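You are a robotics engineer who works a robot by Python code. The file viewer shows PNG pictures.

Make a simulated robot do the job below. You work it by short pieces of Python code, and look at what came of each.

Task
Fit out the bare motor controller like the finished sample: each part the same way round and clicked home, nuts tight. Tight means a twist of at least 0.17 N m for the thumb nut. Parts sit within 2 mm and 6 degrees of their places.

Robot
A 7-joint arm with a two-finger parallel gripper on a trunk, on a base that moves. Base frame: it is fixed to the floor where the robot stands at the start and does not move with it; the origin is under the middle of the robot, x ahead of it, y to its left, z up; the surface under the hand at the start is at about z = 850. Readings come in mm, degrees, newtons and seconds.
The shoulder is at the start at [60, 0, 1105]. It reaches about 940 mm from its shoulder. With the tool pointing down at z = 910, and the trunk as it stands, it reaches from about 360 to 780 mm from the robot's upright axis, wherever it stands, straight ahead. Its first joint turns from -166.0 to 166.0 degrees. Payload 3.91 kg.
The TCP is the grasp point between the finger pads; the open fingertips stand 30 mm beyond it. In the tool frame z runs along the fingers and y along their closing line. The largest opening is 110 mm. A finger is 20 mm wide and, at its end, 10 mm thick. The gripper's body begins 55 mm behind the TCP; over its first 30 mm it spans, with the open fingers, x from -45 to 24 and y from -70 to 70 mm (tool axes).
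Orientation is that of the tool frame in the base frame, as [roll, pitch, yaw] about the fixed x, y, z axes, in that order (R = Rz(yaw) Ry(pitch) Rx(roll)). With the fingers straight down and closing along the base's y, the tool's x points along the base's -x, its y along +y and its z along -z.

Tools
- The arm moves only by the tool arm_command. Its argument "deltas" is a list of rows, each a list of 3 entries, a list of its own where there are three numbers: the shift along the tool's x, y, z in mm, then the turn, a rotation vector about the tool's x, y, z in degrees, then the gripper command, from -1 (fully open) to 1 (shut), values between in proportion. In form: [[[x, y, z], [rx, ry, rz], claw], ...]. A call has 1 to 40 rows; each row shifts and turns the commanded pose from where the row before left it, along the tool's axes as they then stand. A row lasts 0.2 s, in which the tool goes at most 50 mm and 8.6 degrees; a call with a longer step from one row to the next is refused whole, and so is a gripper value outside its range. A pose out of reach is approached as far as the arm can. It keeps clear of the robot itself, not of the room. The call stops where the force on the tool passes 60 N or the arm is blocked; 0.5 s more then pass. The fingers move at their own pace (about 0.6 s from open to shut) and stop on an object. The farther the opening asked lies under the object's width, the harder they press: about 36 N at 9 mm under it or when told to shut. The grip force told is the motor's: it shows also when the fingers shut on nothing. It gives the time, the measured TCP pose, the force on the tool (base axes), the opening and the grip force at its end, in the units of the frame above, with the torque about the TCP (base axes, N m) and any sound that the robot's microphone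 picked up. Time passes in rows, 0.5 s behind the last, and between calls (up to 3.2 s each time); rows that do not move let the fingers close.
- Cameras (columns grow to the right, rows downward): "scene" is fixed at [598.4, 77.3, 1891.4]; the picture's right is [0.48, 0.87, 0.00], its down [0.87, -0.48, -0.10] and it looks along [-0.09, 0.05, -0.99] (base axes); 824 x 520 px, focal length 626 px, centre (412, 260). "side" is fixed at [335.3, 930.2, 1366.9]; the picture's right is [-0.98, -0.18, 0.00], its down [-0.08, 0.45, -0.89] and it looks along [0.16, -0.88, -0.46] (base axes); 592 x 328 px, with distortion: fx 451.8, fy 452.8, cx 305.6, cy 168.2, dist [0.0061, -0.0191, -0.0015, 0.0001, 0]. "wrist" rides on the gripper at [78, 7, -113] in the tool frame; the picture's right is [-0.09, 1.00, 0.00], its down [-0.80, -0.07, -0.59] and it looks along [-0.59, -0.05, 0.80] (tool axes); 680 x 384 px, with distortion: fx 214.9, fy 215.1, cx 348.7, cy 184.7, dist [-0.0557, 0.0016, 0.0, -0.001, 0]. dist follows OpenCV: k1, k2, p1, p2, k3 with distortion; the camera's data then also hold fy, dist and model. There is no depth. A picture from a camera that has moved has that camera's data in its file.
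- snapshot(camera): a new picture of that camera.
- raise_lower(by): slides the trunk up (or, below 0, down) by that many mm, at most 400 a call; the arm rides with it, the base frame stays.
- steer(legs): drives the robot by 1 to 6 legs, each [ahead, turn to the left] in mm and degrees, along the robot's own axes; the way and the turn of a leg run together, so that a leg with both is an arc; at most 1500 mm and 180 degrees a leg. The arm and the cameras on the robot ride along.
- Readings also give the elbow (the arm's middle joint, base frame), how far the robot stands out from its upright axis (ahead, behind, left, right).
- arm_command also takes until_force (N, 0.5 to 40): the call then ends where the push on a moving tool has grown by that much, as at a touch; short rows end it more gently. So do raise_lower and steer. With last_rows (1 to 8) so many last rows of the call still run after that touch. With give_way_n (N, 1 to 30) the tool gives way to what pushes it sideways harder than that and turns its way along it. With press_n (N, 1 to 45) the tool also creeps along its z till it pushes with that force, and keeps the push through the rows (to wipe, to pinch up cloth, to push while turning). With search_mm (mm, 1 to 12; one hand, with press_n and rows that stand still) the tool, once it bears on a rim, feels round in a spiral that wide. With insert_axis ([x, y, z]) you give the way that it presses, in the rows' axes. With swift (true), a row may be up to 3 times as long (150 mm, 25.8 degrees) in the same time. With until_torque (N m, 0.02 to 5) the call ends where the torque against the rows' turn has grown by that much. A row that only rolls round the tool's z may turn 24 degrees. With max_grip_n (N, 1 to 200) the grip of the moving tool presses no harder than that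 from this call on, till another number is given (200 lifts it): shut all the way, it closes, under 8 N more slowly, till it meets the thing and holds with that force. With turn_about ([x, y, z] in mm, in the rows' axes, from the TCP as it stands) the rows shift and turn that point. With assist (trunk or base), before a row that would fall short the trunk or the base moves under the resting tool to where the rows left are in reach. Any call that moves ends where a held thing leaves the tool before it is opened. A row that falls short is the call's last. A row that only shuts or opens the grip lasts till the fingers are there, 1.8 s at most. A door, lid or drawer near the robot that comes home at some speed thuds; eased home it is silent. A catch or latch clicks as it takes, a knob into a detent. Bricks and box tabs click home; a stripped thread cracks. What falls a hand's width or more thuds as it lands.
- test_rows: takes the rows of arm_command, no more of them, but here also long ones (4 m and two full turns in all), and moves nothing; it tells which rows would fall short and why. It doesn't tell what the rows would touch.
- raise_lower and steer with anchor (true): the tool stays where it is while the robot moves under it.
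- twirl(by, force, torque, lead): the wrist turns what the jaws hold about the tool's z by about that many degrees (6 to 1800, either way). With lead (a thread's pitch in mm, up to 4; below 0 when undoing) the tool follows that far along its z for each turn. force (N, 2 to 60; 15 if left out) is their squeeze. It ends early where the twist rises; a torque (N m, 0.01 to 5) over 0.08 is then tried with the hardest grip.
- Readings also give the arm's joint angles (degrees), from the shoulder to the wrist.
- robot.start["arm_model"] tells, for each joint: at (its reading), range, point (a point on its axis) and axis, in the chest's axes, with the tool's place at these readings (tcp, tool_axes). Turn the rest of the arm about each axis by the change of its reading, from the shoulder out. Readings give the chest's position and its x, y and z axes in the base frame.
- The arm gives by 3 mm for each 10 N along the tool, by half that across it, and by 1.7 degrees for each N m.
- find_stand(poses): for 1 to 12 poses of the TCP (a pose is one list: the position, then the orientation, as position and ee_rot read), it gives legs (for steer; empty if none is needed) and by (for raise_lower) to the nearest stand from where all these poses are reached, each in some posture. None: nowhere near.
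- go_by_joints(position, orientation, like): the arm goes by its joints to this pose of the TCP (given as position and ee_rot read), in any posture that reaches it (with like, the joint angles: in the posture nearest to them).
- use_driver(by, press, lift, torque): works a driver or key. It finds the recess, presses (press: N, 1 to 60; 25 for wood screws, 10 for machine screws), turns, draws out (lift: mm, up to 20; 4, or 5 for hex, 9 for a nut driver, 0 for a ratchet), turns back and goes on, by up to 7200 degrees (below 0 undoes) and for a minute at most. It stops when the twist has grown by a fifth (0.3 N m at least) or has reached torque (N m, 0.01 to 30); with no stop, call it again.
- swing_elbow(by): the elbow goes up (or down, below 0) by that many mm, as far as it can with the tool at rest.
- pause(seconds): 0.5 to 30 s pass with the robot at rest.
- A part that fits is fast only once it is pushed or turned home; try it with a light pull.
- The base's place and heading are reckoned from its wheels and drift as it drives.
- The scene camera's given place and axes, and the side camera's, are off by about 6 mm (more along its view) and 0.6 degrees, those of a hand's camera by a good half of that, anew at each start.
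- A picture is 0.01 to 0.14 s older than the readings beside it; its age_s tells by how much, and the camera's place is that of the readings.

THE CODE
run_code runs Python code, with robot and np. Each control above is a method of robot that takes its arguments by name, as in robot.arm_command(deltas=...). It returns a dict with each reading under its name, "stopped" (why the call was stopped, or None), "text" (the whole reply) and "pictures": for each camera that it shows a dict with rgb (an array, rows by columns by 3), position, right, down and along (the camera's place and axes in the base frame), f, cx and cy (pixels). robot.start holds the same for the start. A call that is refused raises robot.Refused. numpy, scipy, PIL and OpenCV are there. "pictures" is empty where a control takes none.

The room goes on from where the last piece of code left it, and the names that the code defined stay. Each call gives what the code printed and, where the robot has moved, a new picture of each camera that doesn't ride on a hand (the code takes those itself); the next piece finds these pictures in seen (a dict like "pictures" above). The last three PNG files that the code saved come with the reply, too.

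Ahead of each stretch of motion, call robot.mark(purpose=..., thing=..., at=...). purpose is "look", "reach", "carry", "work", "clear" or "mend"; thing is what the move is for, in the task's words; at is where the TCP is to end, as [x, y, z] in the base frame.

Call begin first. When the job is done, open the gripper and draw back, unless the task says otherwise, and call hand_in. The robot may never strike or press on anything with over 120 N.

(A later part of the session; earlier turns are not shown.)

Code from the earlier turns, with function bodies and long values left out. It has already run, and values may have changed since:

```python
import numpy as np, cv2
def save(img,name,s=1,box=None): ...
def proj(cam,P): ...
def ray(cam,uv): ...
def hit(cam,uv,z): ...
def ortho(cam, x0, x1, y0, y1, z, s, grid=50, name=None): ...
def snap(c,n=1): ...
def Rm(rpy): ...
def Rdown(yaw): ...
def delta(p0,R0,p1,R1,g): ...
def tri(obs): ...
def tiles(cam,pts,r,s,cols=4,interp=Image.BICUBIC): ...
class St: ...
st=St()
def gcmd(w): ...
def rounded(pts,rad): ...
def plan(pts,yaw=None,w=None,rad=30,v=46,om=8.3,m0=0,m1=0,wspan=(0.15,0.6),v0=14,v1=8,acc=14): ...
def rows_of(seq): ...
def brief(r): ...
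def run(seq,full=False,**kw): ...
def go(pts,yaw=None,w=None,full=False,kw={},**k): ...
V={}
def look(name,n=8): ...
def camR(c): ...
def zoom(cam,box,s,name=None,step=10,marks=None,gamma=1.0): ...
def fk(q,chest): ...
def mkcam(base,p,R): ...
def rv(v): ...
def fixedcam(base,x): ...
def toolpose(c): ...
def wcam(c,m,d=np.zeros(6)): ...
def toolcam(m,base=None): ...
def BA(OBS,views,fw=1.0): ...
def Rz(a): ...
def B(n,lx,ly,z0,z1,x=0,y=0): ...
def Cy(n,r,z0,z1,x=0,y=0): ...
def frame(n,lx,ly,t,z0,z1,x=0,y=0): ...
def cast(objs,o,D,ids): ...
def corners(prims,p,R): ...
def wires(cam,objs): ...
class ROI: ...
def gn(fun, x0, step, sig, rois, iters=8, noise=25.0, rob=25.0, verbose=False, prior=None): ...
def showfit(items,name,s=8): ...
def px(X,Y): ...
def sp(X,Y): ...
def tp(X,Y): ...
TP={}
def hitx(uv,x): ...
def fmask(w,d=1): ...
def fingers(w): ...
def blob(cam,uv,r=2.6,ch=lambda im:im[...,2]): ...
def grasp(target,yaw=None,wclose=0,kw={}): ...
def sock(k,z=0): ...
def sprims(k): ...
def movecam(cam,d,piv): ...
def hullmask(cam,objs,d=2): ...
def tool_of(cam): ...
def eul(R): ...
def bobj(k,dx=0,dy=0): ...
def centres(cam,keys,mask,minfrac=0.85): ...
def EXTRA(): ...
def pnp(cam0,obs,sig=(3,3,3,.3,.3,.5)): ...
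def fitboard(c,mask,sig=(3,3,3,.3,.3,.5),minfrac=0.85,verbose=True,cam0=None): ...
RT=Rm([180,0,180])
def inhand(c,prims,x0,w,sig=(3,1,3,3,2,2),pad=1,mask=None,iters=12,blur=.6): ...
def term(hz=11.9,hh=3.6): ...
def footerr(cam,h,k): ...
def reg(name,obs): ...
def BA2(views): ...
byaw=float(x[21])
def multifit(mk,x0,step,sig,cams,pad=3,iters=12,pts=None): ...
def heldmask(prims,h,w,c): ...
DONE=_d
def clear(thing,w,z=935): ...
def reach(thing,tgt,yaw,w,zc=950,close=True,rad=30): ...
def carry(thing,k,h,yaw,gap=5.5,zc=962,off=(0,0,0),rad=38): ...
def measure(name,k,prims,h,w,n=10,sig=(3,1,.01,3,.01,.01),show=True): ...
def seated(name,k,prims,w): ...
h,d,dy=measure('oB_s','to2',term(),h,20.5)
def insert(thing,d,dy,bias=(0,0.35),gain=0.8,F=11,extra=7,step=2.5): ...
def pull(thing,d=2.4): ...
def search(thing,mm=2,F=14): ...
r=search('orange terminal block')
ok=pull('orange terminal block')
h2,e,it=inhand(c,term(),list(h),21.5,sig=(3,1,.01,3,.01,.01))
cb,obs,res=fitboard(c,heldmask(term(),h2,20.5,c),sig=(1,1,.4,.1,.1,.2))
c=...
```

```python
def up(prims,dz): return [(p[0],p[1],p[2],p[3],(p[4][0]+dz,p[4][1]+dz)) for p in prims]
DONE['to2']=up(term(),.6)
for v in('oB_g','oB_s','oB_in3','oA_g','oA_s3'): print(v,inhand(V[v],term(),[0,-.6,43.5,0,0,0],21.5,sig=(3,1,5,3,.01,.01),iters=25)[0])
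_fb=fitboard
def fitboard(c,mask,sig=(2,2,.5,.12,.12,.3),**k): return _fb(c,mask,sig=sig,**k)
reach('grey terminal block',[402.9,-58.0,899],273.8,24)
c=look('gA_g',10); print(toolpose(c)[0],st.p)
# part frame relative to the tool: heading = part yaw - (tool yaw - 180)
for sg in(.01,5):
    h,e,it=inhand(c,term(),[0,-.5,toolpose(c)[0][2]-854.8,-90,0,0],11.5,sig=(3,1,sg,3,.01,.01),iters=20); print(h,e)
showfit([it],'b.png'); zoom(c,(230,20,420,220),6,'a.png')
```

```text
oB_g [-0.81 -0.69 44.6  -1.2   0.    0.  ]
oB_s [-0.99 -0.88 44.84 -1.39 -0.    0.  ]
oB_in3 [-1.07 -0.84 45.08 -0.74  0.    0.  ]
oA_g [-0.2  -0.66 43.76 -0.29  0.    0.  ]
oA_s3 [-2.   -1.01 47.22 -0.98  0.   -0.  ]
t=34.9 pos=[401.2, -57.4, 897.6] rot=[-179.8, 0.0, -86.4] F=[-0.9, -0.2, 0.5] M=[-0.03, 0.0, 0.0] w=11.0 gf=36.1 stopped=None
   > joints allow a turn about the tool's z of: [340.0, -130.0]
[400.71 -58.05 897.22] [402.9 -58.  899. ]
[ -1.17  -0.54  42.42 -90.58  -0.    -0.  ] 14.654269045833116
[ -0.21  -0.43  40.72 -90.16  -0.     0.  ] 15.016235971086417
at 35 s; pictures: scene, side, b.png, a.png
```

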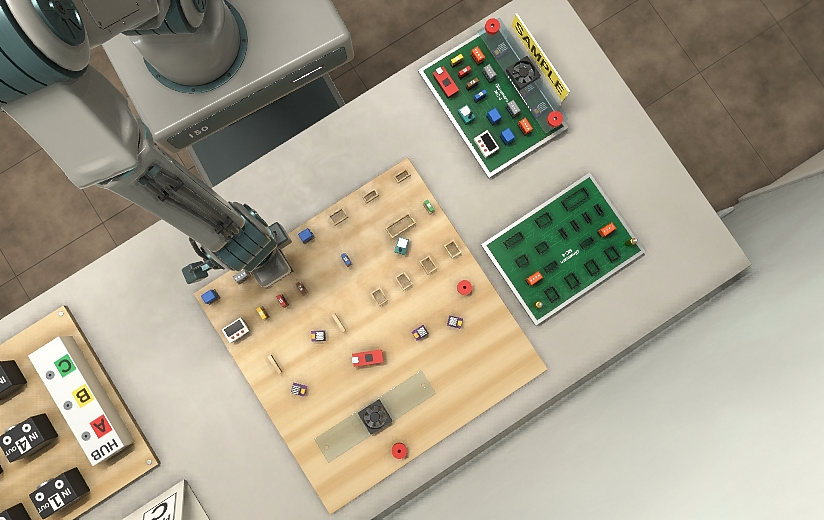

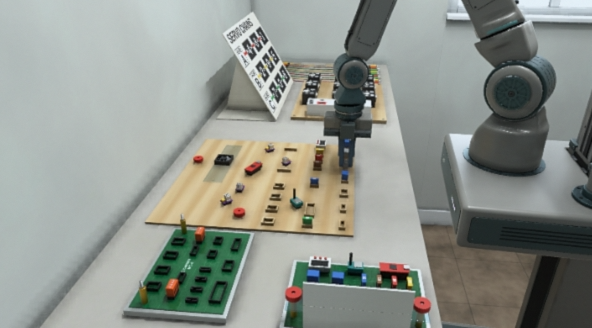

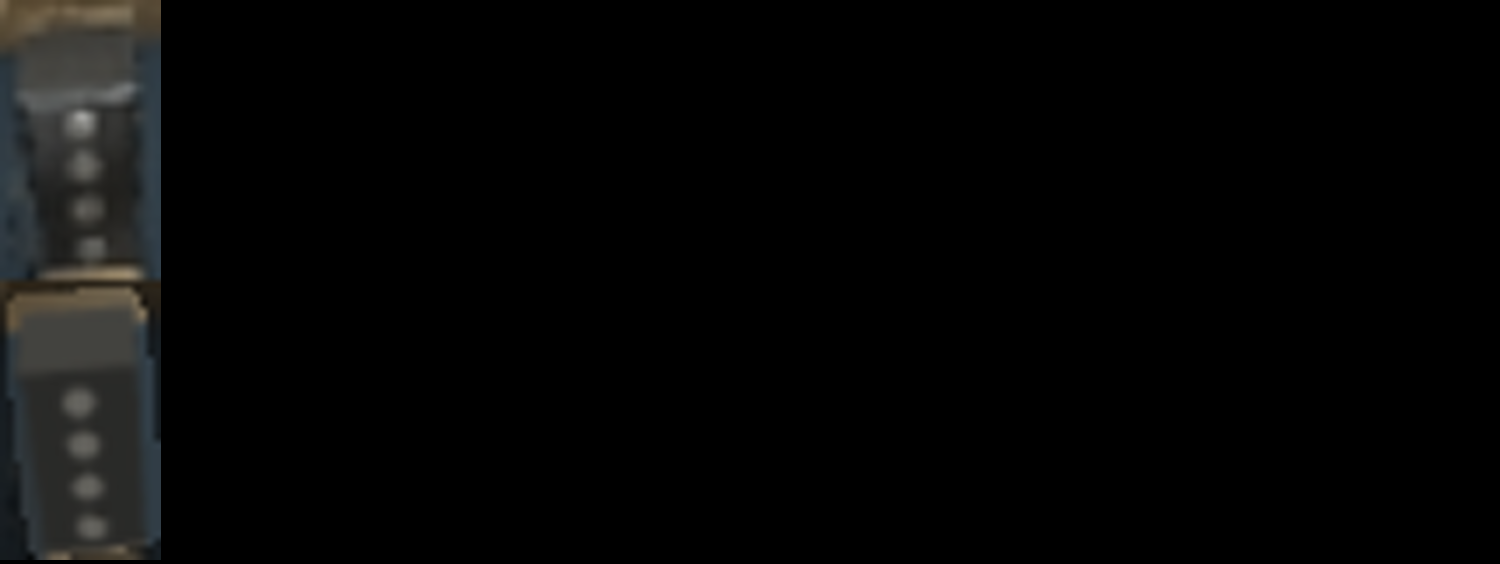

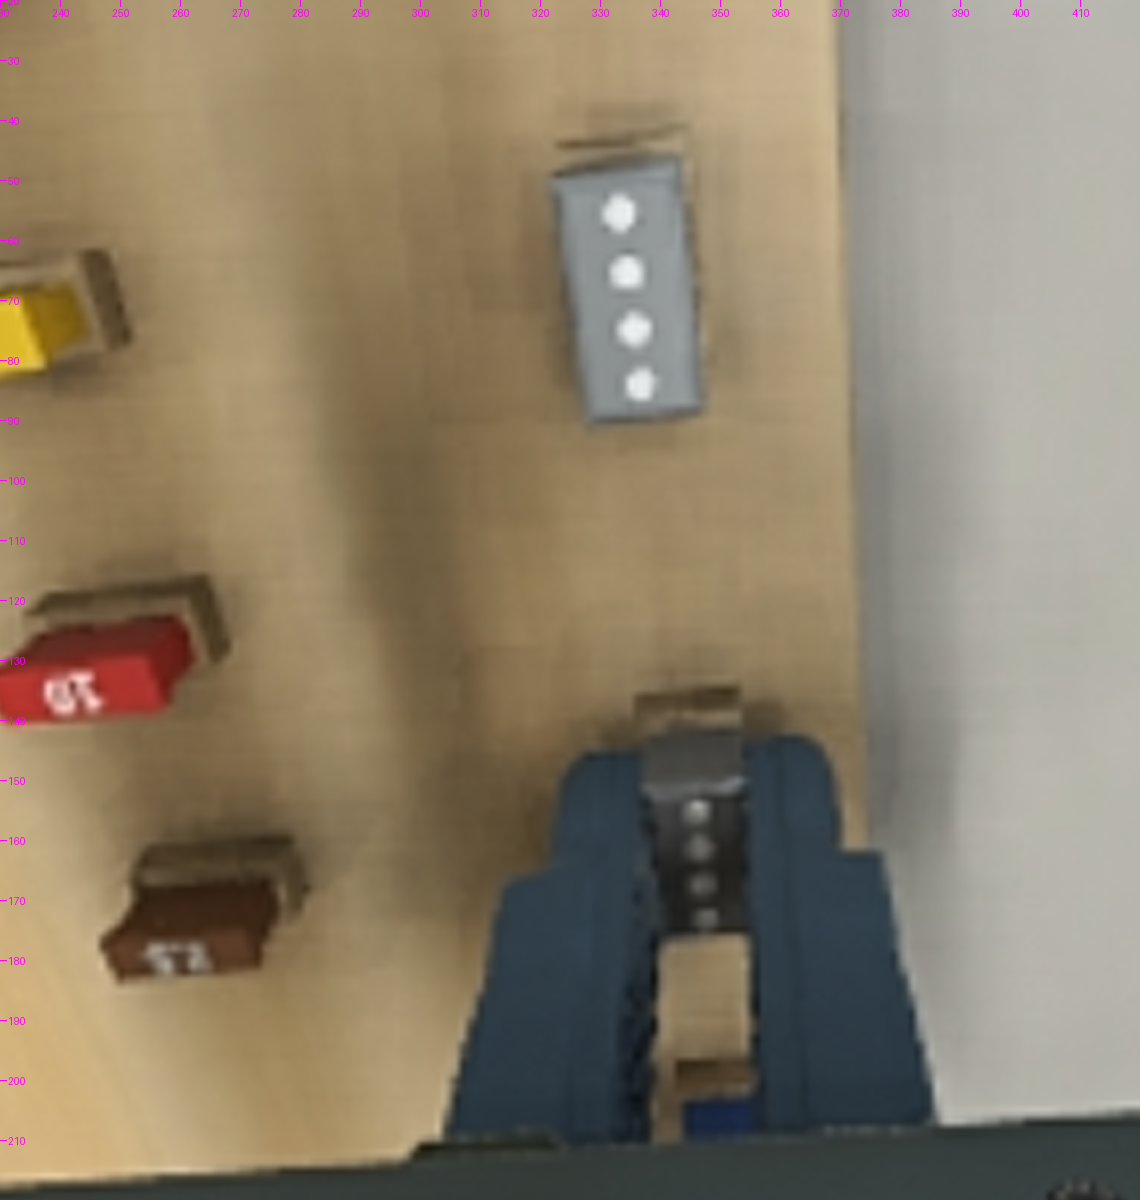

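```python
def footerr(cam,h,k):
    p,R=tool_of(cam); f=p+R@np.array(h[:3]); Rp=R@RT@Rz(h[3]); yaw=np.degrees(np.arctan2(Rp[1,0],Rp[0,0]))
    return sock(k)-f,(byaw-yaw+180)%360-180
h=np.array([-0.95,-0.5,42,-90,0,0])
carry('grey terminal block','tg2',h,byaw+270,gap=6,off=(0,-0.5,0))
h,d,dy=measure('gA_s','tg2',term(),h,11)
for v in('gA_g','gA_s'): print(inhand(V[v],term(),list(h),11.5,sig=(3,1,5,3,.01,.01),iters=25)[:2],inhand(V[v],term(),list(h),11.5,sig=(3,1,.01,3,3,3),iters=25)[:2])
```

```text
t=38.5 pos=[632.8, 397.1, 917.0] rot=[-179.9, 0.3, -85.9] F=[0.6, -0.6, -0.3] M=[-0.03, 0.03, -0.02] w=11.0 gf=36.5 stopped=None
   > joints allow a turn about the tool's z of: [240.0, -130.0]
board: n 8 rms px 0.21 max 0.68 tool [632.37 394.98 916.29] [-179.84    0.25  -85.87] | readings [632.82 396.65 916.43] [-179.83    0.25  -85.88] | cmd (array([631.51, 397.72, 916.07]), 274.368627827357)
in hand [ -1.74  -0.64  42.   -91.07  -0.     0.  ] e 11.8 -> to socket [ -1.06   2.26 -13.13] yaw 1.30
(array([ -2.  ,  -0.62,  43.35, -90.03,  -0.  ,   0.  ]), 14.738525371523922) (array([  0.5 ,  -0.35,  42.  , -90.75,  -5.24,   0.54]), 14.155134333001982)
(array([ -2.27,  -1.01,  40.97, -90.84,  -0.  ,   0.  ]), 11.687659968560148) (array([  1.17,  -0.36,  42.  , -90.93,  -8.59,   1.15]), 10.397898030863441)
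at 39 s; pictures: scene, side, a.png
```

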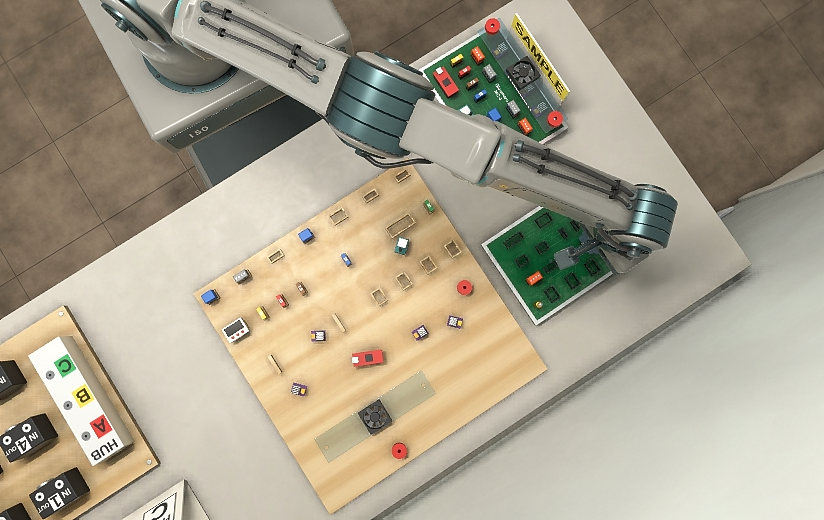

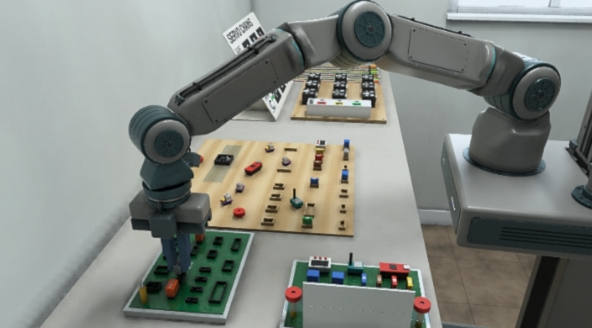

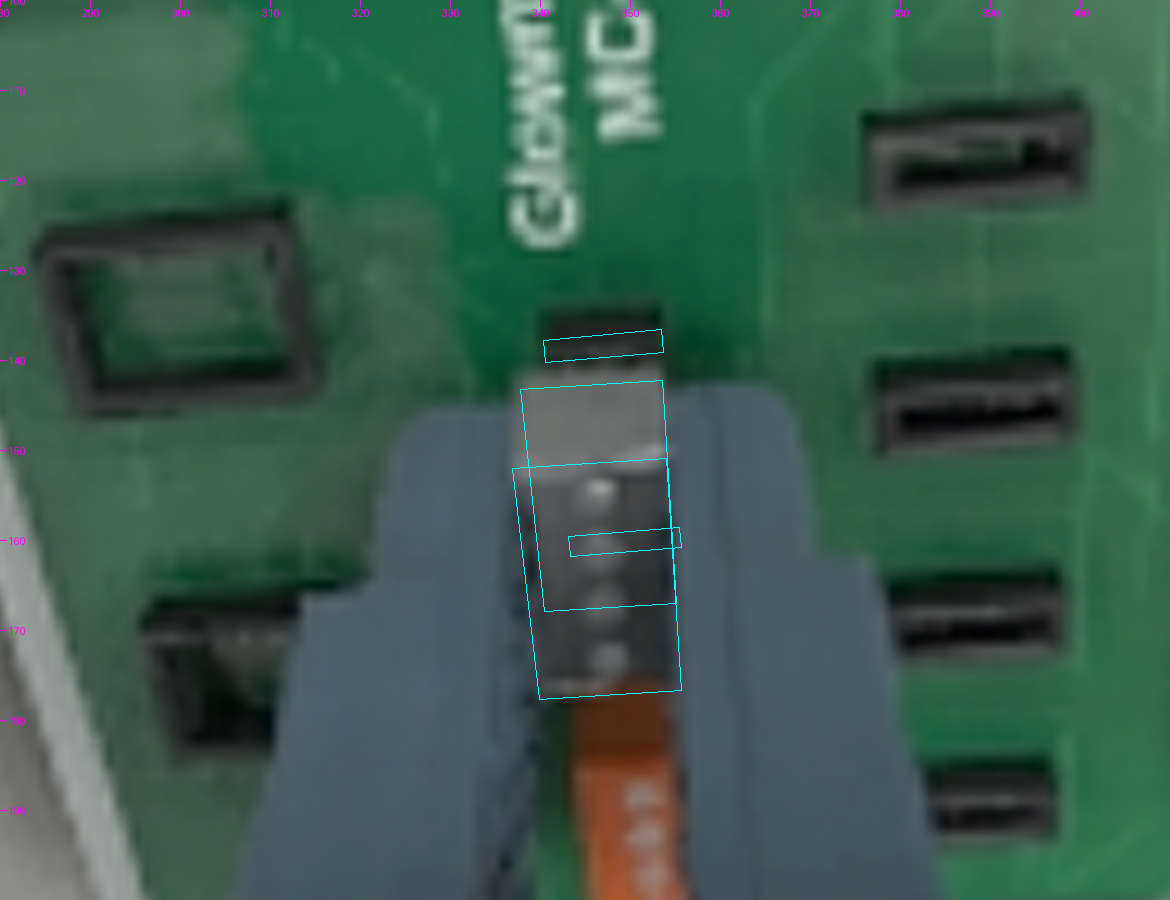

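```python
def term2(x):
    l,w,h,b,hz,hh=x; ys=(-7.5,-2.5,2.5,7.5)
    return [B('body',w,l,b,h)]+[Cy('scr',1.6,h,h+.2,0,y) for y in ys]+[B('hole',.1,3.,hz-hh/2,hz+hh/2,-w/2,y) for y in ys]
def goodobs(v): return {k:o for k,o in V[v]['obs'].items() if k not in DONE}
for v in('oB_s','oB_in2','oA_s3','gA_s','oA_done','oB_done'): reg(v,goodobs(v))
VIEWS=['start','sample','oA_h','oA_h2','oA_s','oA_s2','oA_s3','oA_done','oB_s','oB_in2','oB_done','gA_s']
x,P,C=BA2(VIEWS)
MT=x[12:18].copy(); bp=x[18:21].copy(); byaw=float(x[21])
print({n:P[n].round(1).tolist() for n in('tN+','scrA1','scrB1','post+')})
rr=[(ROI(C[v],corners(term(),sock(k),Rz(byaw)),pad=2,mask=fmask(V[v]['gw'],1)),C[v],k) for v,k in(('oA_done','to1'),('oB_done','to2'),('oB_s','to1'),('gA_s','to2'),('oB_done','to1'))]
mk=lambda x,k:[(term2(x[:6]),sock(k)+Rz(byaw)@np.array([x[6],x[7],0]),Rz(byaw)),(sprims(k),bp,Rz(byaw))]
y,sd,e=gn(lambda x:[a.res(c_,mk(x,k)) for a,c_,k in rr],[22,12,22.6,7.2,12.5,3.6,0,0],[.4,.4,.4,.6,.6,.6,.3,.3],[1,1,2,2,2,1,.5,.5],[a for a,_,_ in rr],noise=12,iters=20); print(y,e)
showfit([(a,c_,mk(y,k)) for a,c_,k in rr],'a.png')
```

```text
scene [ 2.11  1.54 -8.    0.32 -0.42 -0.15] 
side [-3.85  5.    4.02  0.23  0.21 -0.32] 
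mount [ 1.27  1.54 -1.56  0.   -0.06  0.08] +- [0.37 0.3  0.74 0.05 0.07 0.08] 
board [620.79 362.66 861.3    4.38] +- [0.31 0.32 0.76 0.08]
start [ 0.23  0.01  0.01  0.02 -0.06 -0.02] 
sample [ 0.27  0.13 -0.12 -0.01  0.01 -0.02] 0.08
oA_h [ 0.3   0.1  -0.07 -0.   -0.01  0.02] 
oA_h2 [-0.61 -0.21  0.29 -0.07  0.01 -0.01] 
oA_s [ 0.5   0.21  0.64  0.01 -0.01 -0.05] 0.17
oA_s2 [-0.46  0.38 -0.32 -0.04 -0.01 -0.01] 0.15
oA_s3 [-0.12 -0.16 -0.21 -0.04 -0.01 -0.03] 0.20
oA_done [-0.13  0.47 -0.14 -0.01 -0.   -0.03] 0.15
oB_s [ 0.04 -0.4   0.09  0.02  0.02  0.11] 0.22
oB_in2 [-0.43  0.2  -0.05  0.07  0.03  0.04] 0.22
oB_done [ 0.57 -0.22  0.22  0.02  0.01  0.04] 0.22
gA_s [-0.18 -1.15 -0.08 -0.01  0.01 -0.01] 0.20
{'tN+': [361.6, 213.6, 852.2], 'scrA1': [386.3, 187.1, 878.4], 'scrB1': [389.8, 124.9, 878.3], 'post+': [665.0, 457.3, 903.6]}
[21.74 11.77 22.76  8.06 13.32  5.84 -0.11 -0.13] 12.512670951763663
at 39 s; pictures: a.png
```

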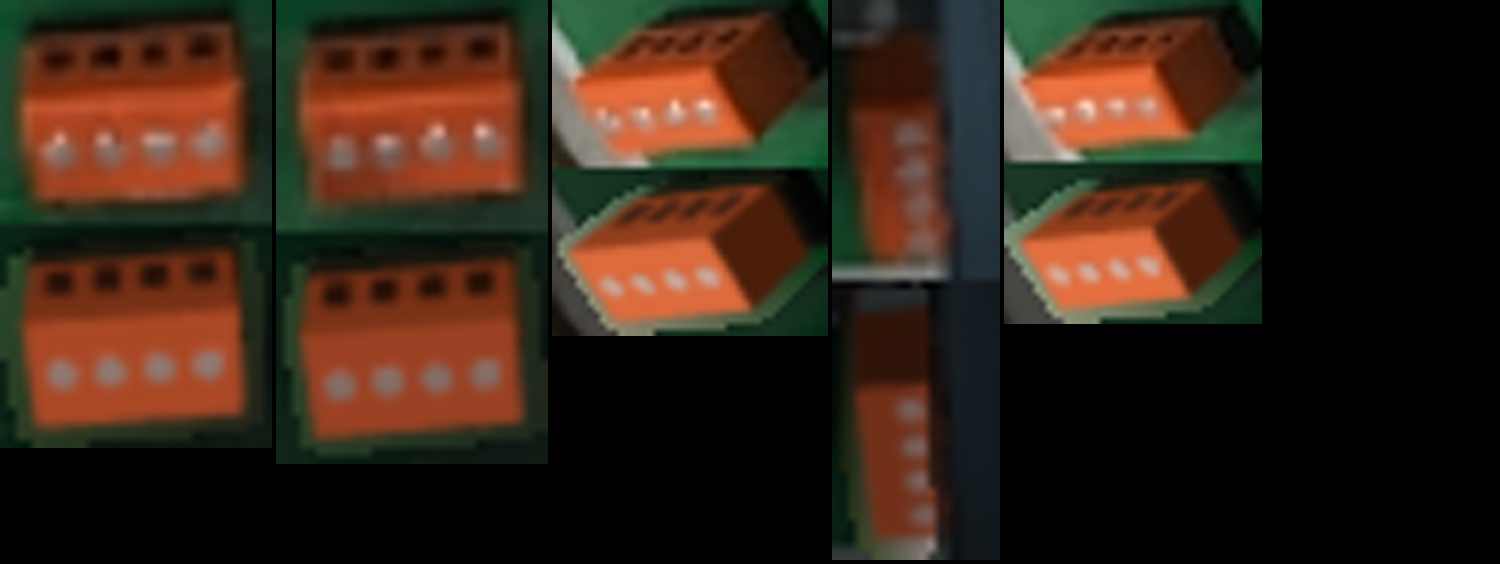

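```python
def term(): return term2([21.8,11.8,22.8,8,13.3,5.8])
DONE['to1']=term(); DONE['to2']=term()
for v,z,k in(('oA_s3',44,'to1'),('oB_in3',44.6,'to2')):
    for sg in(.01,5):
        hh,e,it=inhand(V[v],term(),[0,-.5,z,0,0,0],21.5,sig=(3,1,sg,1,.01,.01),iters=20); print(v,hh,round(e,1))
    print('  seated foot by readings',toolpose(V[v])[0][2]-bp[2],'grasp tcp',toolpose(V[v[:2]+'_g'])[0][2])
its=[]
for v in('gA_g','gA_s'):
    for z in(41,42.5,44):
        hh,e,it=inhand(V[v],term(),[-1-(z-42)*.55,-.5,z,-90,0,0],11.5,sig=(3,.3,.01,.5,.01,.01),iters=15); print(v,hh,round(e,2))
    its.append(it)
    hh,e,it=inhand(V[v],term(),[-1,-.5,42.5,-90,0,0],11.5,sig=(3,.3,.01,.5,5,.01),iters=25); print(v,'tilt',hh,round(e,2)); its.append(it)
showfit(its,'a.png')
D2=snap('side',4); zoom(D2,(150,240,215,310),16,'b.png',gamma=.7)
```

```text
oA_s3 [ 0.38 -0.64 44.   -1.22 -0.    0.  ] 14.8
oA_s3 [-1.12 -0.75 46.66 -1.39  0.    0.  ] 14.6
  seated foot by readings 44.168756327498045 grasp tcp 899.1271359851883
oB_in3 [-0.27 -0.58 44.6  -0.3   0.    0.  ] 13.0
oB_in3 [-1.12 -0.67 46.25 -0.63 -0.    0.  ] 12.7
  seated foot by readings 44.92265766297953 grasp tcp 898.6833903409408
gA_g [ -0.07  -0.27  41.   -90.32  -0.    -0.  ] 14.9
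gA_g [ -1.01  -0.39  42.5  -89.92  -0.    -0.  ] 14.84
gA_g [ -1.98  -0.44  44.   -90.2   -0.     0.  ] 14.53
gA_g tilt [  0.86  -0.37  42.5  -90.4   -5.74   0.  ] 13.69
gA_s [ -0.92  -0.5   41.   -90.81  -0.    -0.  ] 11.26
gA_s [ -1.66  -0.49  42.5  -90.82  -0.     0.  ] 11.77
gA_s [ -3.22  -0.92  44.   -90.7   -0.    -0.  ] 11.21
gA_s tilt [  1.04  -0.48  42.5  -90.55  -7.79   0.  ] 10.21
at 39 s; pictures: a.png, b.png
```

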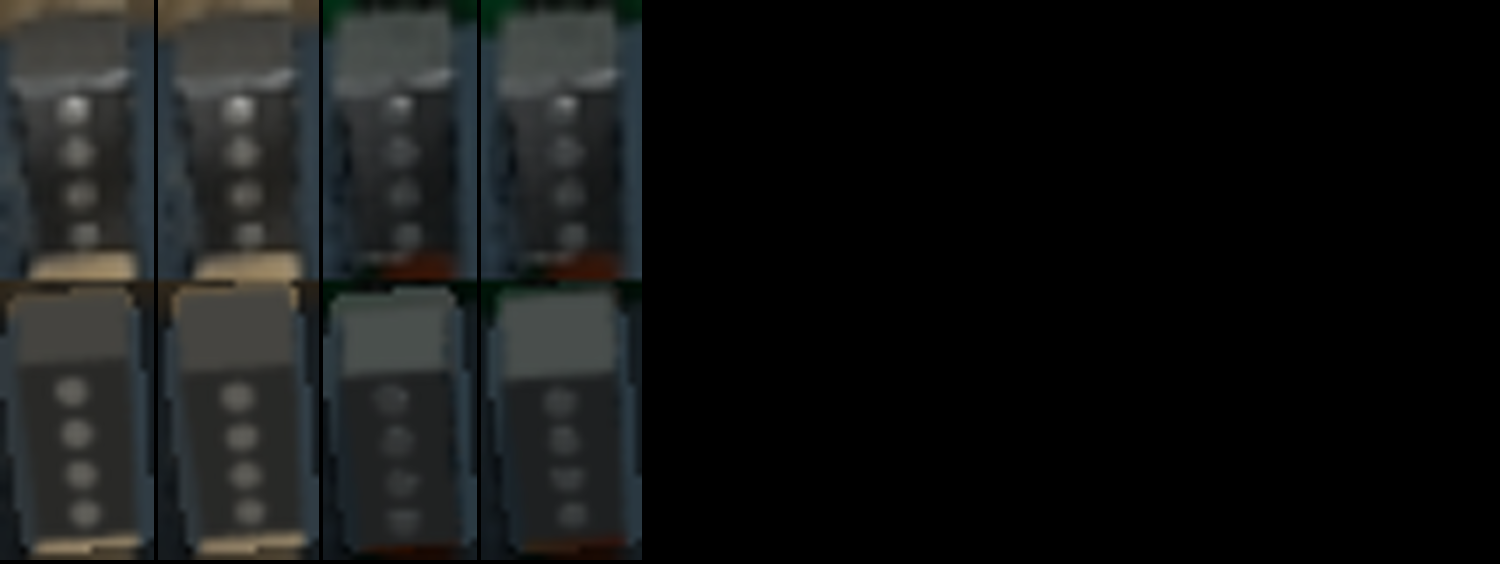

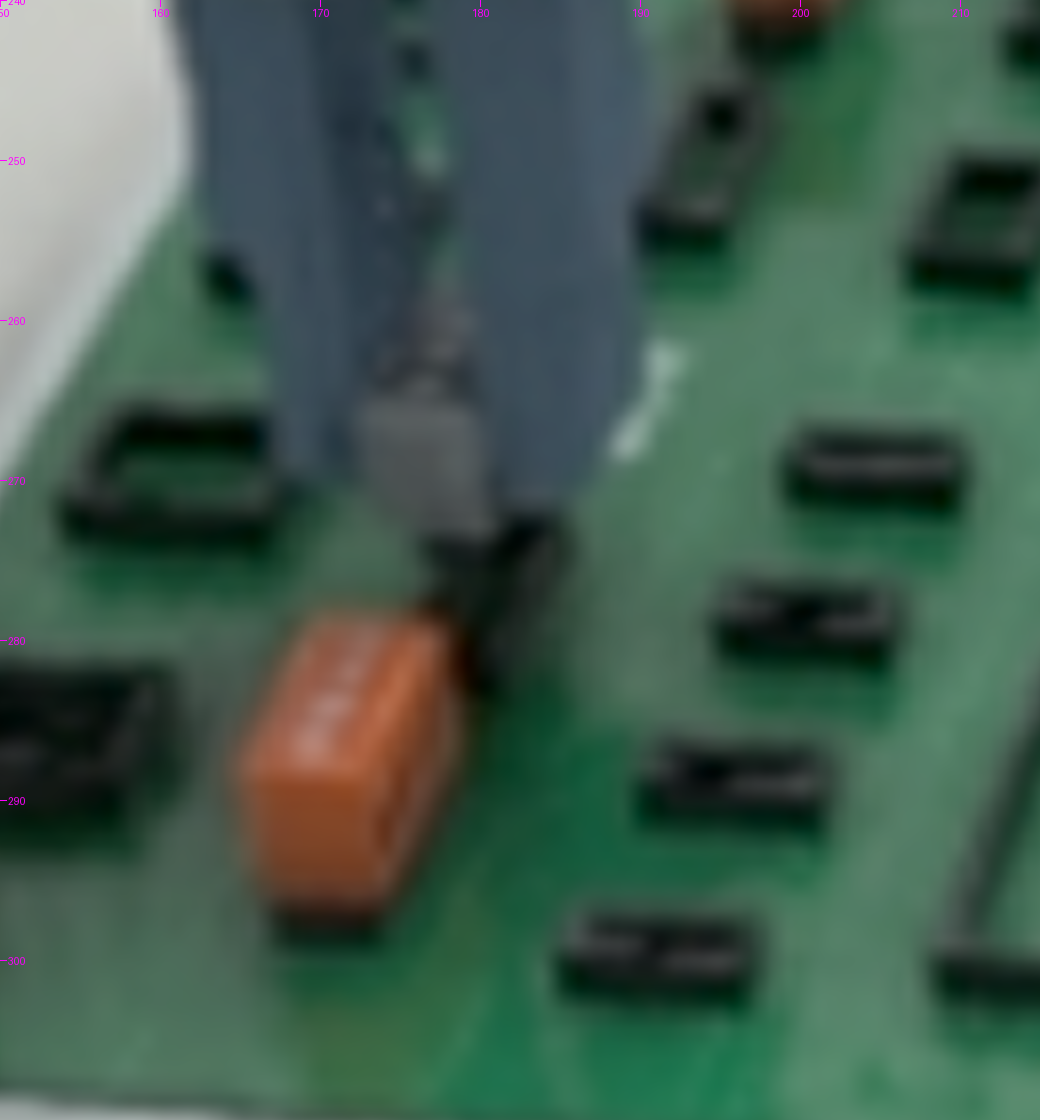

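```python
tcam=toolcam(MT)
for v in('gA_g','gA_s'):
    c=V[v]; U=np.array([blob(c,uv,2.3,ch=lambda im:im[...,0]) for uv in((346.2,154.8),(346.6,161),(347,167.3),(347.6,173))]); print(v,U.round(2).tolist())
    im=c['rgb'].astype(float); print(np.c_[np.arange(138,180),im[138:180,343:351].mean(1)].round(0).astype(int).T)
for tilt,x_,z in((0,-1,42.4),(0,-1.3,42.4),(-6,1,42.4)):
    R=RT@Rz(-90)@rv([tilt,0,0]); Q=np.array([(0,-10.9,8),(0,-10.9,22.8),(0,-7.5,23),(0,-2.5,23),(0,2.5,23),(0,7.5,23),(0,10.9,22.8)])@R.T+[x_,-.4,z]
    print(tilt,proj(tcam,Q)[:,1])
c=V['oA_h']; im=c['rgb'].astype(float); print(np.c_[np.arange(114,152),im[114:152,327:335].mean(1)].round(0).astype(int).T)
Q=np.array([(0,-10.9,8),(0,-10.9,22.8),(0,-7.5,23),(0,-2.5,23),(0,2.5,23),(0,7.5,23),(0,10.9,22.8)])@Rz(3.7).T+np.mean([P['scrA%d'%i] for i in range(4)],0)-[0,0,23]; print(proj(C['oA_h'],Q)[:,1])
```

```text
gA_g [[345.95, 154.74], [346.51, 161.0], [347.06, 167.43], [347.83, 175.07]]
[[138 139 140 141 142 143 144 145 146 147 148 149 150 151 152 153 154 155 156 157 158 159 160 161 162 163 164 165 166 167 168 169 170 171 172 173 174 175 176
  177 178 179]
 [ 87 114 107  86  64  64  64  66  69  71  71  74  81  96  86  69  96  93  83  69  55  57  65  73  68  56  40  38  50  61  60  48  40  39  58  61  58  48  91
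  121 139 138]
 [ 73  99  94  78  60  63  64  66  69  70  70  73  82  98  88  70  96  93  83  68  55  57  65  72  67  55  39  38  50  60  59  47  40  39  57  61  58  46  83
  108 122 120]
 [ 50  76  74  63  52  58  60  62  64  66  66  70  79  96  87  69  94  90  80  66  53  55  62  69  64  52  36  35  46  56  55  43  36  36  54  58  54  40  71
   87  95  90]]
gA_s [[345.55, 153.27], [346.3, 160.88], [346.8, 167.06], [347.4, 174.53]]
[[138 139 140 141 142 143 144 145 146 147 148 149 150 151 152 153 154 155 156 157 158 159 160 161 162 163 164 165 166 167 168 169 170 171 172 173 174 175 176
  177 178 179]
 [ 18  27  18  38  64  67  66  68  70  73  72  73  77  81  69  55  72  63  54  48  42  45  50  52  49  43  34  34  39  44  43  34  29  28  39  42  41  36  52
   48  38  40]
 [ 20  31  24  45  71  73  72  74  77  78  77  78  82  85  72  57  74  65  56  50  44  48  53  55  52  45  36  36  41  46  46  37  31  30  42  46  43  35  44
   33  18  19]
 [ 19  28  20  41  67  70  70  71  74  76  75  76  80  84  72  58  75  66  57  51  45  48  54  56  53  46  37  36  42  46  46  37  32  30  42  46  43  34  40
   26   8   8]]
0 [141.83 150.99 155.4  161.5  167.37 173.03 176.62]
0 [142.19 151.37 155.77 161.86 167.72 173.37 176.94]
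-6 [141.11 152.23 156.41 162.09 167.54 172.77 176.03]
[[114 115 116 117 118 119 120 121 122 123 124 125 126 127 128 129 130 131 132 133 134 135 136 137 138 139 140 141 142 143 144 145 146 147 148 149 150 151]
 [ 74  89 112 136 116 116 122 126 131 142 158 185 177 166 169 159 158 159 156 167 161 151 148 149 153 165 150 142 140 134 148 146 134 128 127 118 106 102]
 [ 59  72  90 103  66  52  50  51  52  54  58  79  79  85 105  97  84  72  67  90  97  88  76  67  72  94  88  80  69  58  78  85  76  66  64  68  76  88]
 [ 35  47  63  75  40  27  25  26  24  22  22  41  45  59  84  77  61  44  39  65  76  68  54  42  47  73  70  61  48  35  56  67  59  48  42  45  55  71]]
[117.84 124.28 128.47 134.33 140.01 145.5  149.04]
at 39 s; pictures: none, as the robot has not moved
```

```python
def measure(name,k,prims,h,w,n=10,show=True,c=None):
    c=c or look(name,n)
    cb,obs,res=fitboard(c,heldmask(prims,h,w,c)); d,dy=footerr(cb,h,k)
    print('-> to socket',d,'yaw %.2f'%dy)
    if show:
        zoom(c,(280,100,410,200),9,'a.png',gamma=.7,marks=wires(cb,[(sprims(k),bp,Rz(byaw))])[1::2]+wires(toolcam(MT),[(prims[:1],np.array(h[:3]),RT@Rz(h[3]))]))
    return d,dy
h=np.array([-0.95,-0.45,42.8,-90.2,0,0])
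d,dy=measure('gA_s','tg2',term(),h,11,c=V['gA_s'])
r=insert('grey terminal block',d,dy,bias=(0,0.1),gain=0.9,F=9)
if 'snap' in r['text']: ok=pull('grey terminal block')
d2,dy2=measure('gA_in','tg2',term(),h,11)
```

```text
board: n 8 rms px 0.20 max 0.65 tool [632.63 395.48 916.28] [-179.84    0.26  -85.91] | readings [632.82 396.65 916.43] [-179.83    0.25  -85.88] | cmd (array([631.51, 397.72, 916.07]), 274.368627827357)
-> to socket [ -1.11   2.97 -12.19] yaw 0.49
t=40.9 pos=[631.3, 398.8, 903.6] rot=[-179.9, 0.2, -86.0] F=[-0.2, -0.5, 1.0] M=[-0.09, 0.06, -0.04] w=11.0 gf=36.4 stopped=stopped in row 9: the force on the tool changed by as much as was asked; the commanded pose now lies on the row's line, as far along as the tool got
   > joints allow a turn about the tool's z of: [240.0, -130.0]
   > heard: snap
   > stopped in row 9: the force on the tool changed by as much as was asked; the commanded pose now lies on the row's line, as far along as the tool got
sank 13.4 of 12.2
t=41.5 pos=[631.3, 398.9, 903.6] rot=[-179.7, 0.0, -85.7] F=[1.0, -0.9, -2.5] M=[-0.02, -0.01, -0.13] w=11.0 gf=35.4 stopped=None
   > mean force: [2.34, -0.97, -1.16]
   > joints allow a turn about the tool's z of: [240.0, -130.0]
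pull: 1.2 N, rose 0.0 CHECK
board: n 8 rms px 0.17 max 0.55 tool [631.75 398.44 904.38] [-179.73    0.02  -85.73] | readings [631.15 398.86 904.17] [-179.67   -0.    -85.73] | cmd (array([630.6, 400.4, 905.4]), 274.368627827357)
-> to socket [-0.33  0.18 -0.28] yaw 0.30
at 42 s; pictures: scene, side, a.png
```

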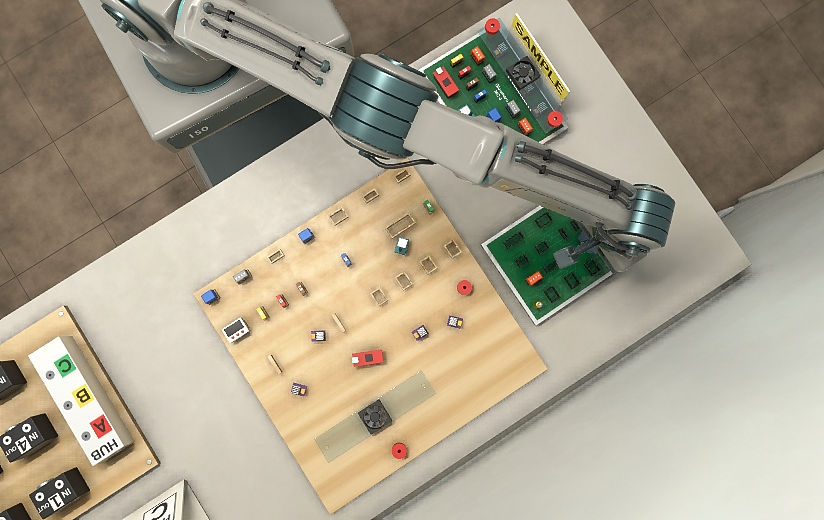

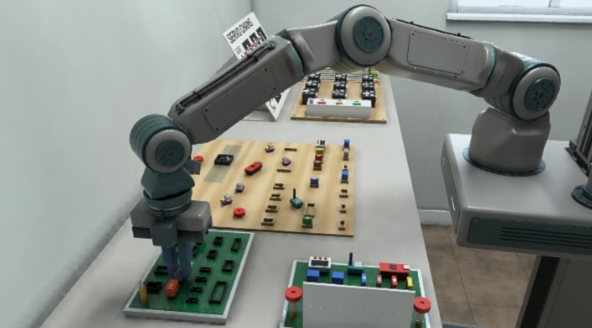

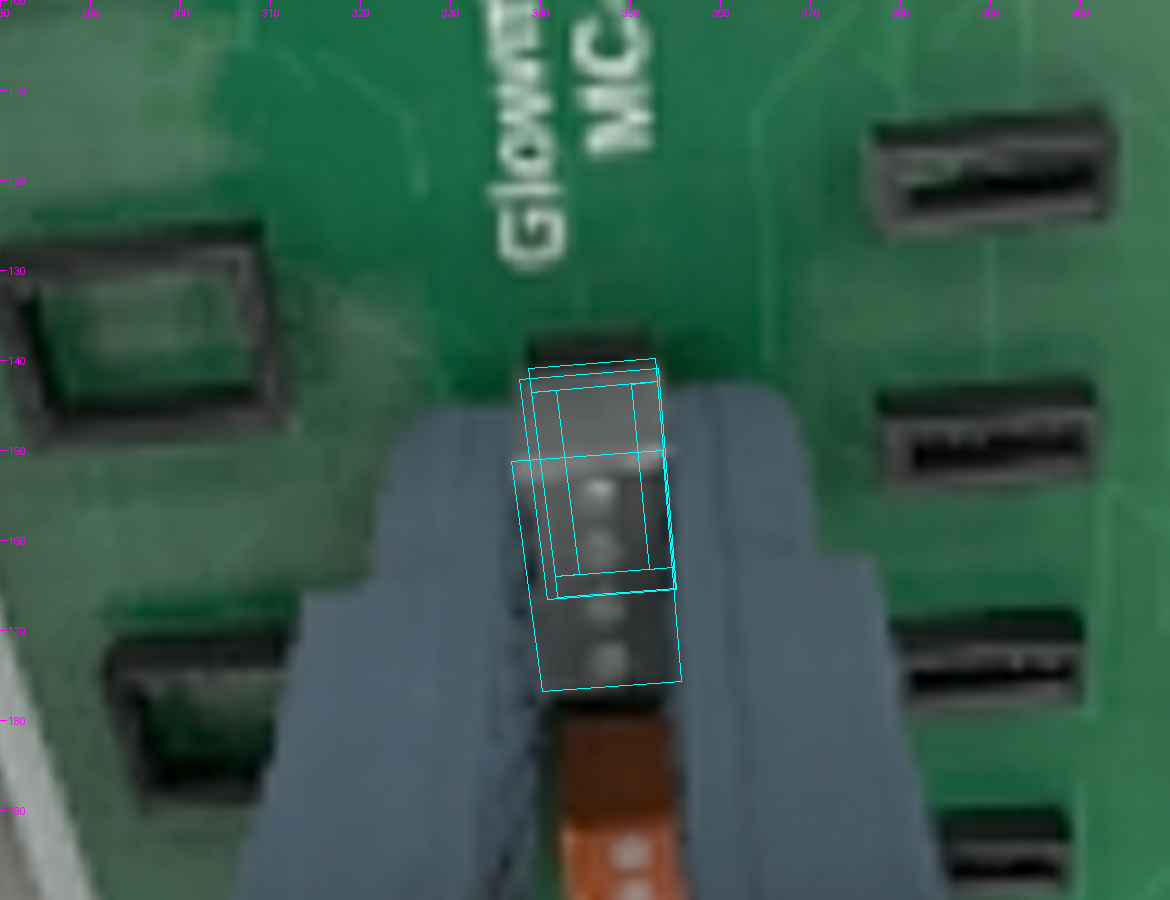

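```python
def pull(thing,d=3.2):
    robot.mark(purpose='work',thing=thing,at=[float(v) for v in st.p+[0,0,1]])
    z=st.r['position'][2]; d+=max(0,st.r['force'][2]-1)*0.3; p=st.p+[0,0,d]; r=run([(p,st.yaw,st.w)]*3); 
    ok=r['mean force'][2]<-1.3 and r['position'][2]-z<1.5; print('pull: %.1f N, rose %.1f'%(-r['mean force'][2],r['position'][2]-z),'HOLDS' if ok else 'CHECK'); return ok
DONE['tg2']=term()
def fuse(): return [B('body',20,6.5,8,22)]
def rel(): return [B('body',14.8,18.6,8,23.5)]
cg=wcam(V['gA_g'],MT)
mk=lambda x:[(term(),np.array([x[0],x[1],x[2]]),Rz(x[3]))]
y,e,it=multifit(mk,[406.7,-120.4,855.2,3.7],[.3,.3,.4,1],[3,3,.2,2],[cg]); print('gB',y,e); TP['gB']=np.array([y[0],y[1],878,y[3]])
clear('grey terminal block',20,928)
reach('grey terminal block',[y[0]+.5,y[1],899.5],270+3.8,24)
c=look('gB_g',10); tp_=toolpose(c)[0]; print(tp_,st.p)
h,e,it=inhand(c,term(),[0,-.45,tp_[2]-854.4,-90,0,0],11.5,sig=(3,.3,.01,.5,.01,.01),iters=20); print(h,e)
zoom(c,(280,100,410,200),9,'a.png',gamma=.7,marks=wires(toolcam(MT),[(term()[:5],np.array(h[:3]),RT@Rz(h[3]))])[1::2]); zoom(c,(150,0,420,220),5,'b.png')
```

```text
gB [ 405.67 -119.23  853.68    4.4 ] 11.500042685383614
t=42.9 pos=[630.0, 399.9, 927.9] rot=[-179.7, 0.0, -85.7] F=[1.1, 0.2, 0.1] M=[0.0, -0.01, 0.03] w=19.6 gf=0.1 stopped=None
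   > joints allow a turn about the tool's z of: [240.0, -130.0]
t=46.9 pos=[404.3, -119.4, 898.7] rot=[-179.6, 0.3, -86.2] F=[0.0, 0.5, -0.2] M=[0.01, -0.02, -0.06] w=10.8 gf=36.2 stopped=None
   > joints allow a turn about the tool's z of: [350.0, -120.0]
[ 404.71 -120.29  898.08] [ 406.17 -119.23  899.5 ]
[ -0.79  -0.17  43.68 -89.28  -0.    -0.  ] 14.30227964427691
at 47 s; pictures: scene, side, a.png, b.png
```

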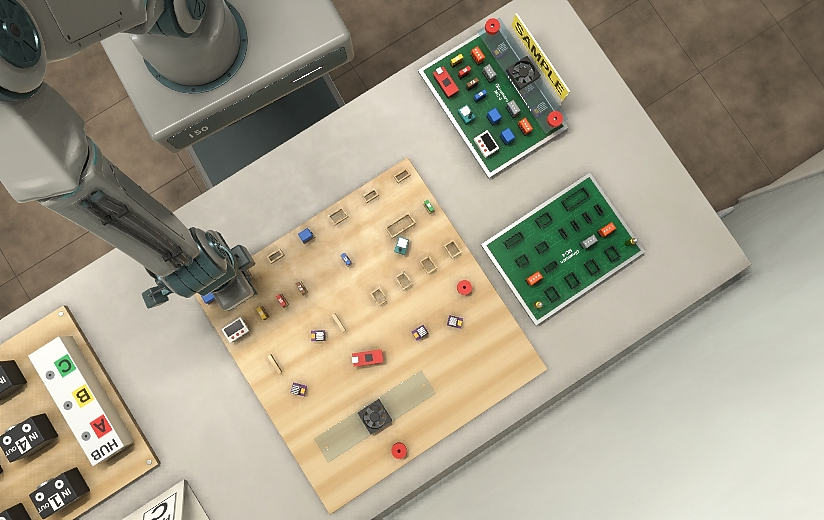

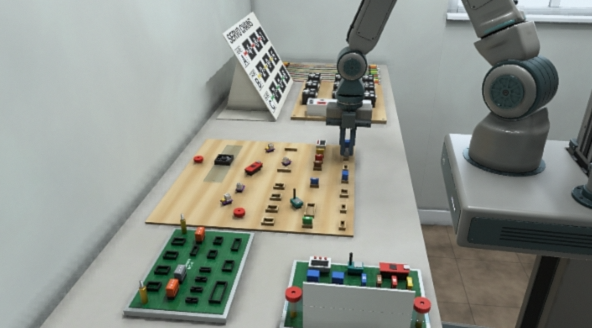

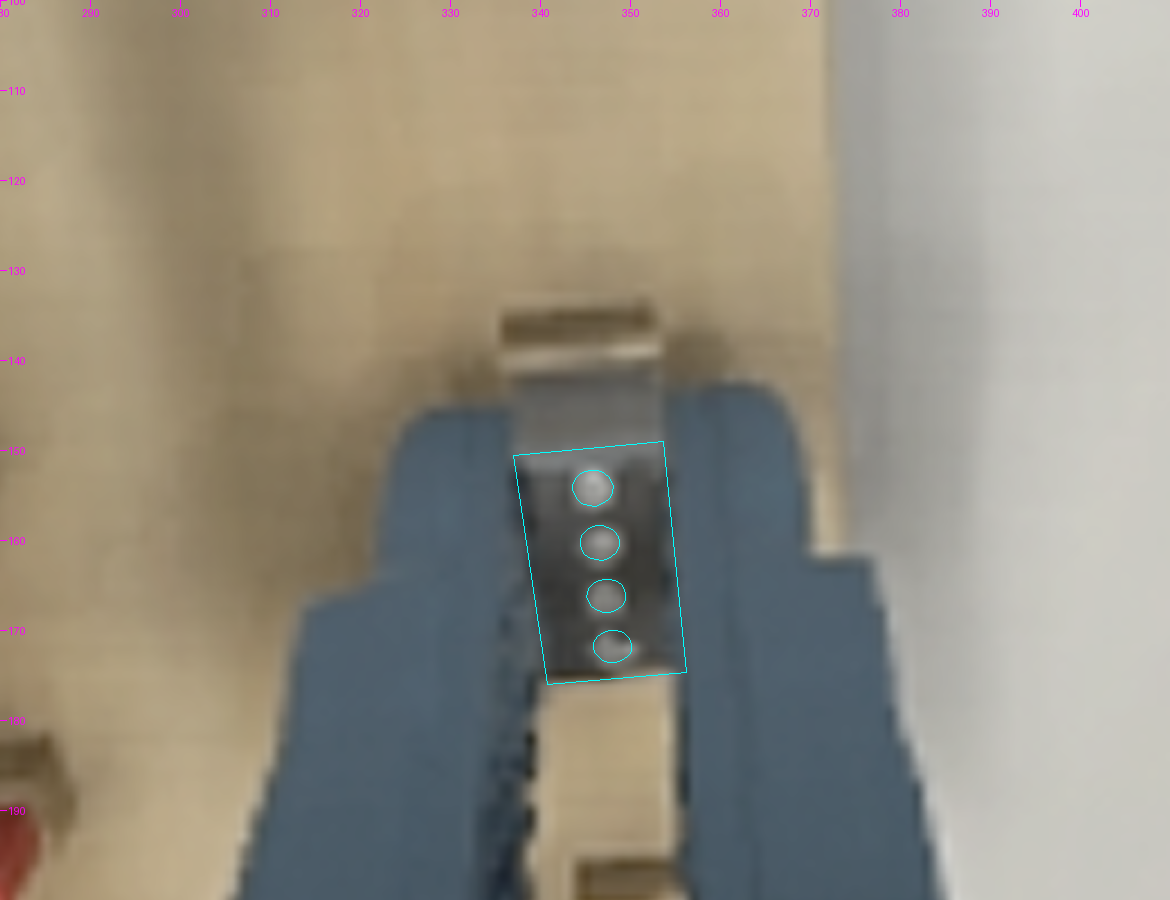

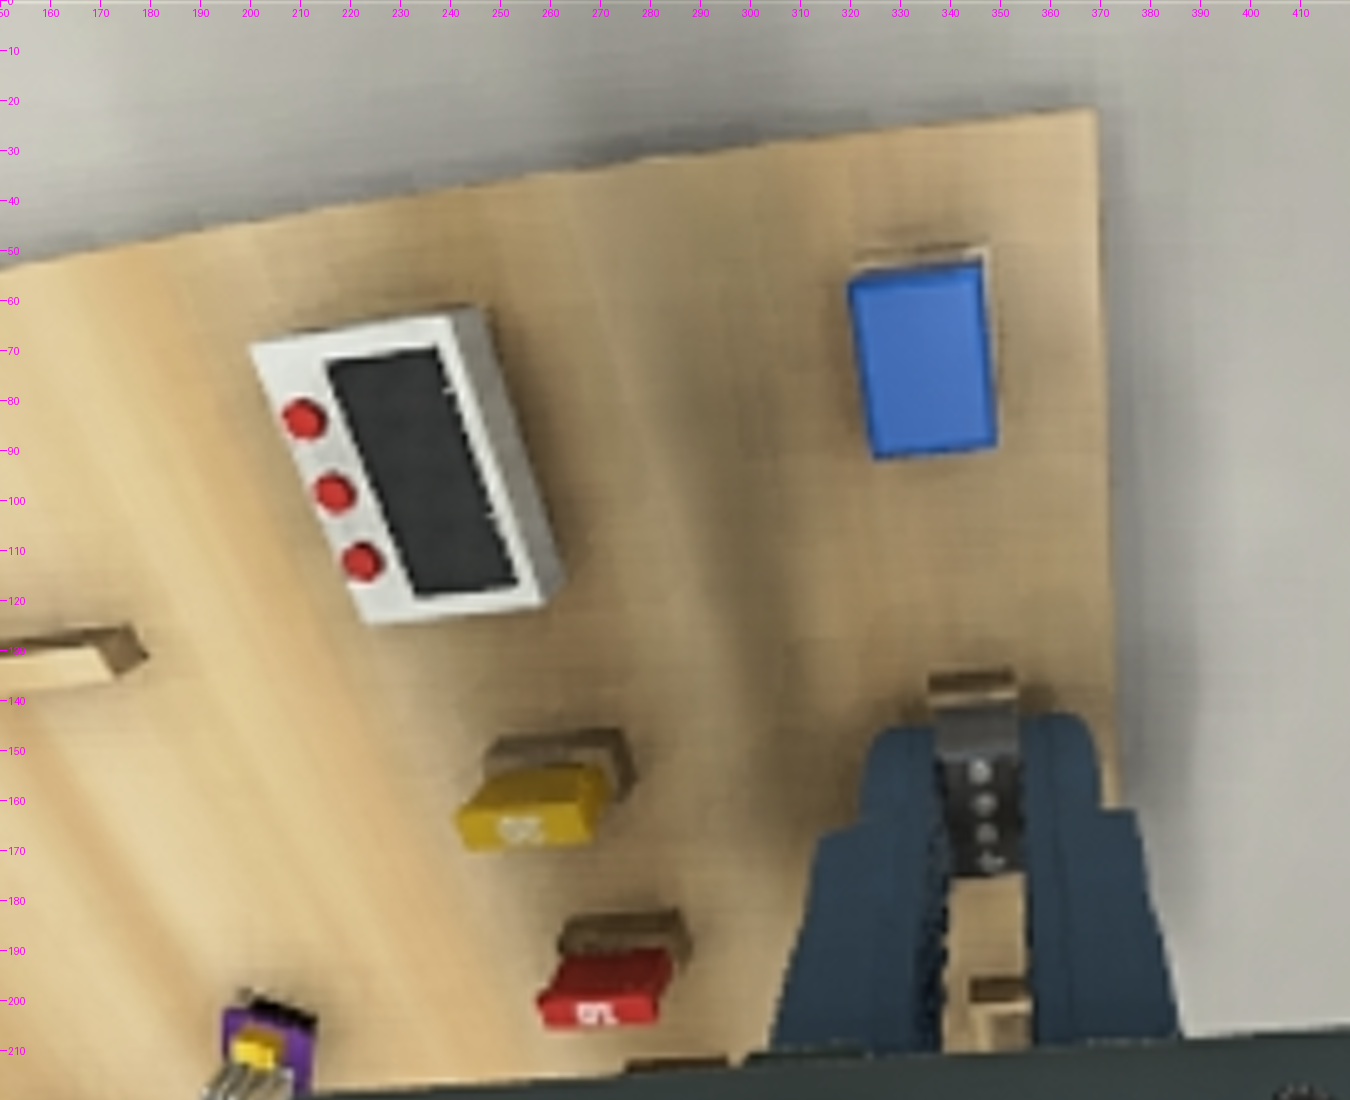

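```python
def seat(thing,name,k,prims,h,w,bias=(0,.3),F=9,maxd=4.5):
    d,dy=measure(name+'_s',k,prims,h,w)
    if np.hypot(*d[:2])>maxd or abs(dy)>4 or not -18<d[2]<-8: print('unexpected offset, not pressing'); return False
    r=insert(thing,d,dy,bias=bias,gain=0.85,F=F)
    ok=False
    if 'snap' in r['text']: ok=pull(thing)
    measure(name+'_in',k,prims,h,w,n=6); return ok
h[1]=-0.4; h[3]=-89.8
carry('grey terminal block','tg1',h,byaw+270,gap=6,off=(-0.5,0.8,0))
ok=seat('grey terminal block','gB','tg1',term(),h,10.8)
```

```text
t=50.6 pos=[636.1, 326.4, 919.9] rot=[-179.9, 0.2, -85.7] F=[-0.2, 1.1, 0.4] M=[0.0, 0.04, -0.03] w=10.7 gf=36.6 stopped=None
   > joints allow a turn about the tool's z of: [260.0, -130.0]
board: n 6 rms px 0.13 max 0.25 tool [636.52 325.62 919.05] [-179.85    0.16  -85.76] | readings [635.71 326.76 919.57] [-179.88    0.16  -85.72] | cmd (array([636.66, 327.82, 917.88]), 274.3771078978338)
-> to socket [  0.53   1.27 -14.07] yaw -0.06
t=53.1 pos=[637.4, 326.7, 904.2] rot=[179.8, 0.2, -85.6] F=[0.2, -0.3, 0.9] M=[0.02, 0.1, 0.01] w=10.7 gf=35.2 stopped=stopped in row 10: the force on the tool changed by as much as was asked; the commanded pose now lies on the row's line, as far along as the tool got
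   > joints allow a turn about the tool's z of: [260.0, -130.0]
   > heard: snap
   > stopped in row 10: the force on the tool changed by as much as was asked; the commanded pose now lies on the row's line, as far along as the tool got
sank 15.7 of 14.1
t=53.8 pos=[637.7, 326.9, 904.2] rot=[179.7, 0.2, -85.6] F=[-1.5, -2.7, -7.1] M=[0.01, 0.02, 0.06] w=10.7 gf=36.1 stopped=None
   > mean force: [-1.14, -2.22, -4.89]
   > joints allow a turn about the tool's z of: [260.0, -130.0]
pull: 4.9 N, rose 0.0 HOLDS
board: n 6 rms px 0.10 max 0.17 tool [637.39 327.23 904.5 ] [179.77   0.18 -85.69] | readings [637.92 327.6  904.46] [179.74   0.18 -85.61] | cmd (array([637.36, 328.91, 906.83]), 274.3771078978338)
-> to socket [-0.04 -0.33  0.48] yaw -0.13
at 54 s; pictures: scene, side, a.png
```

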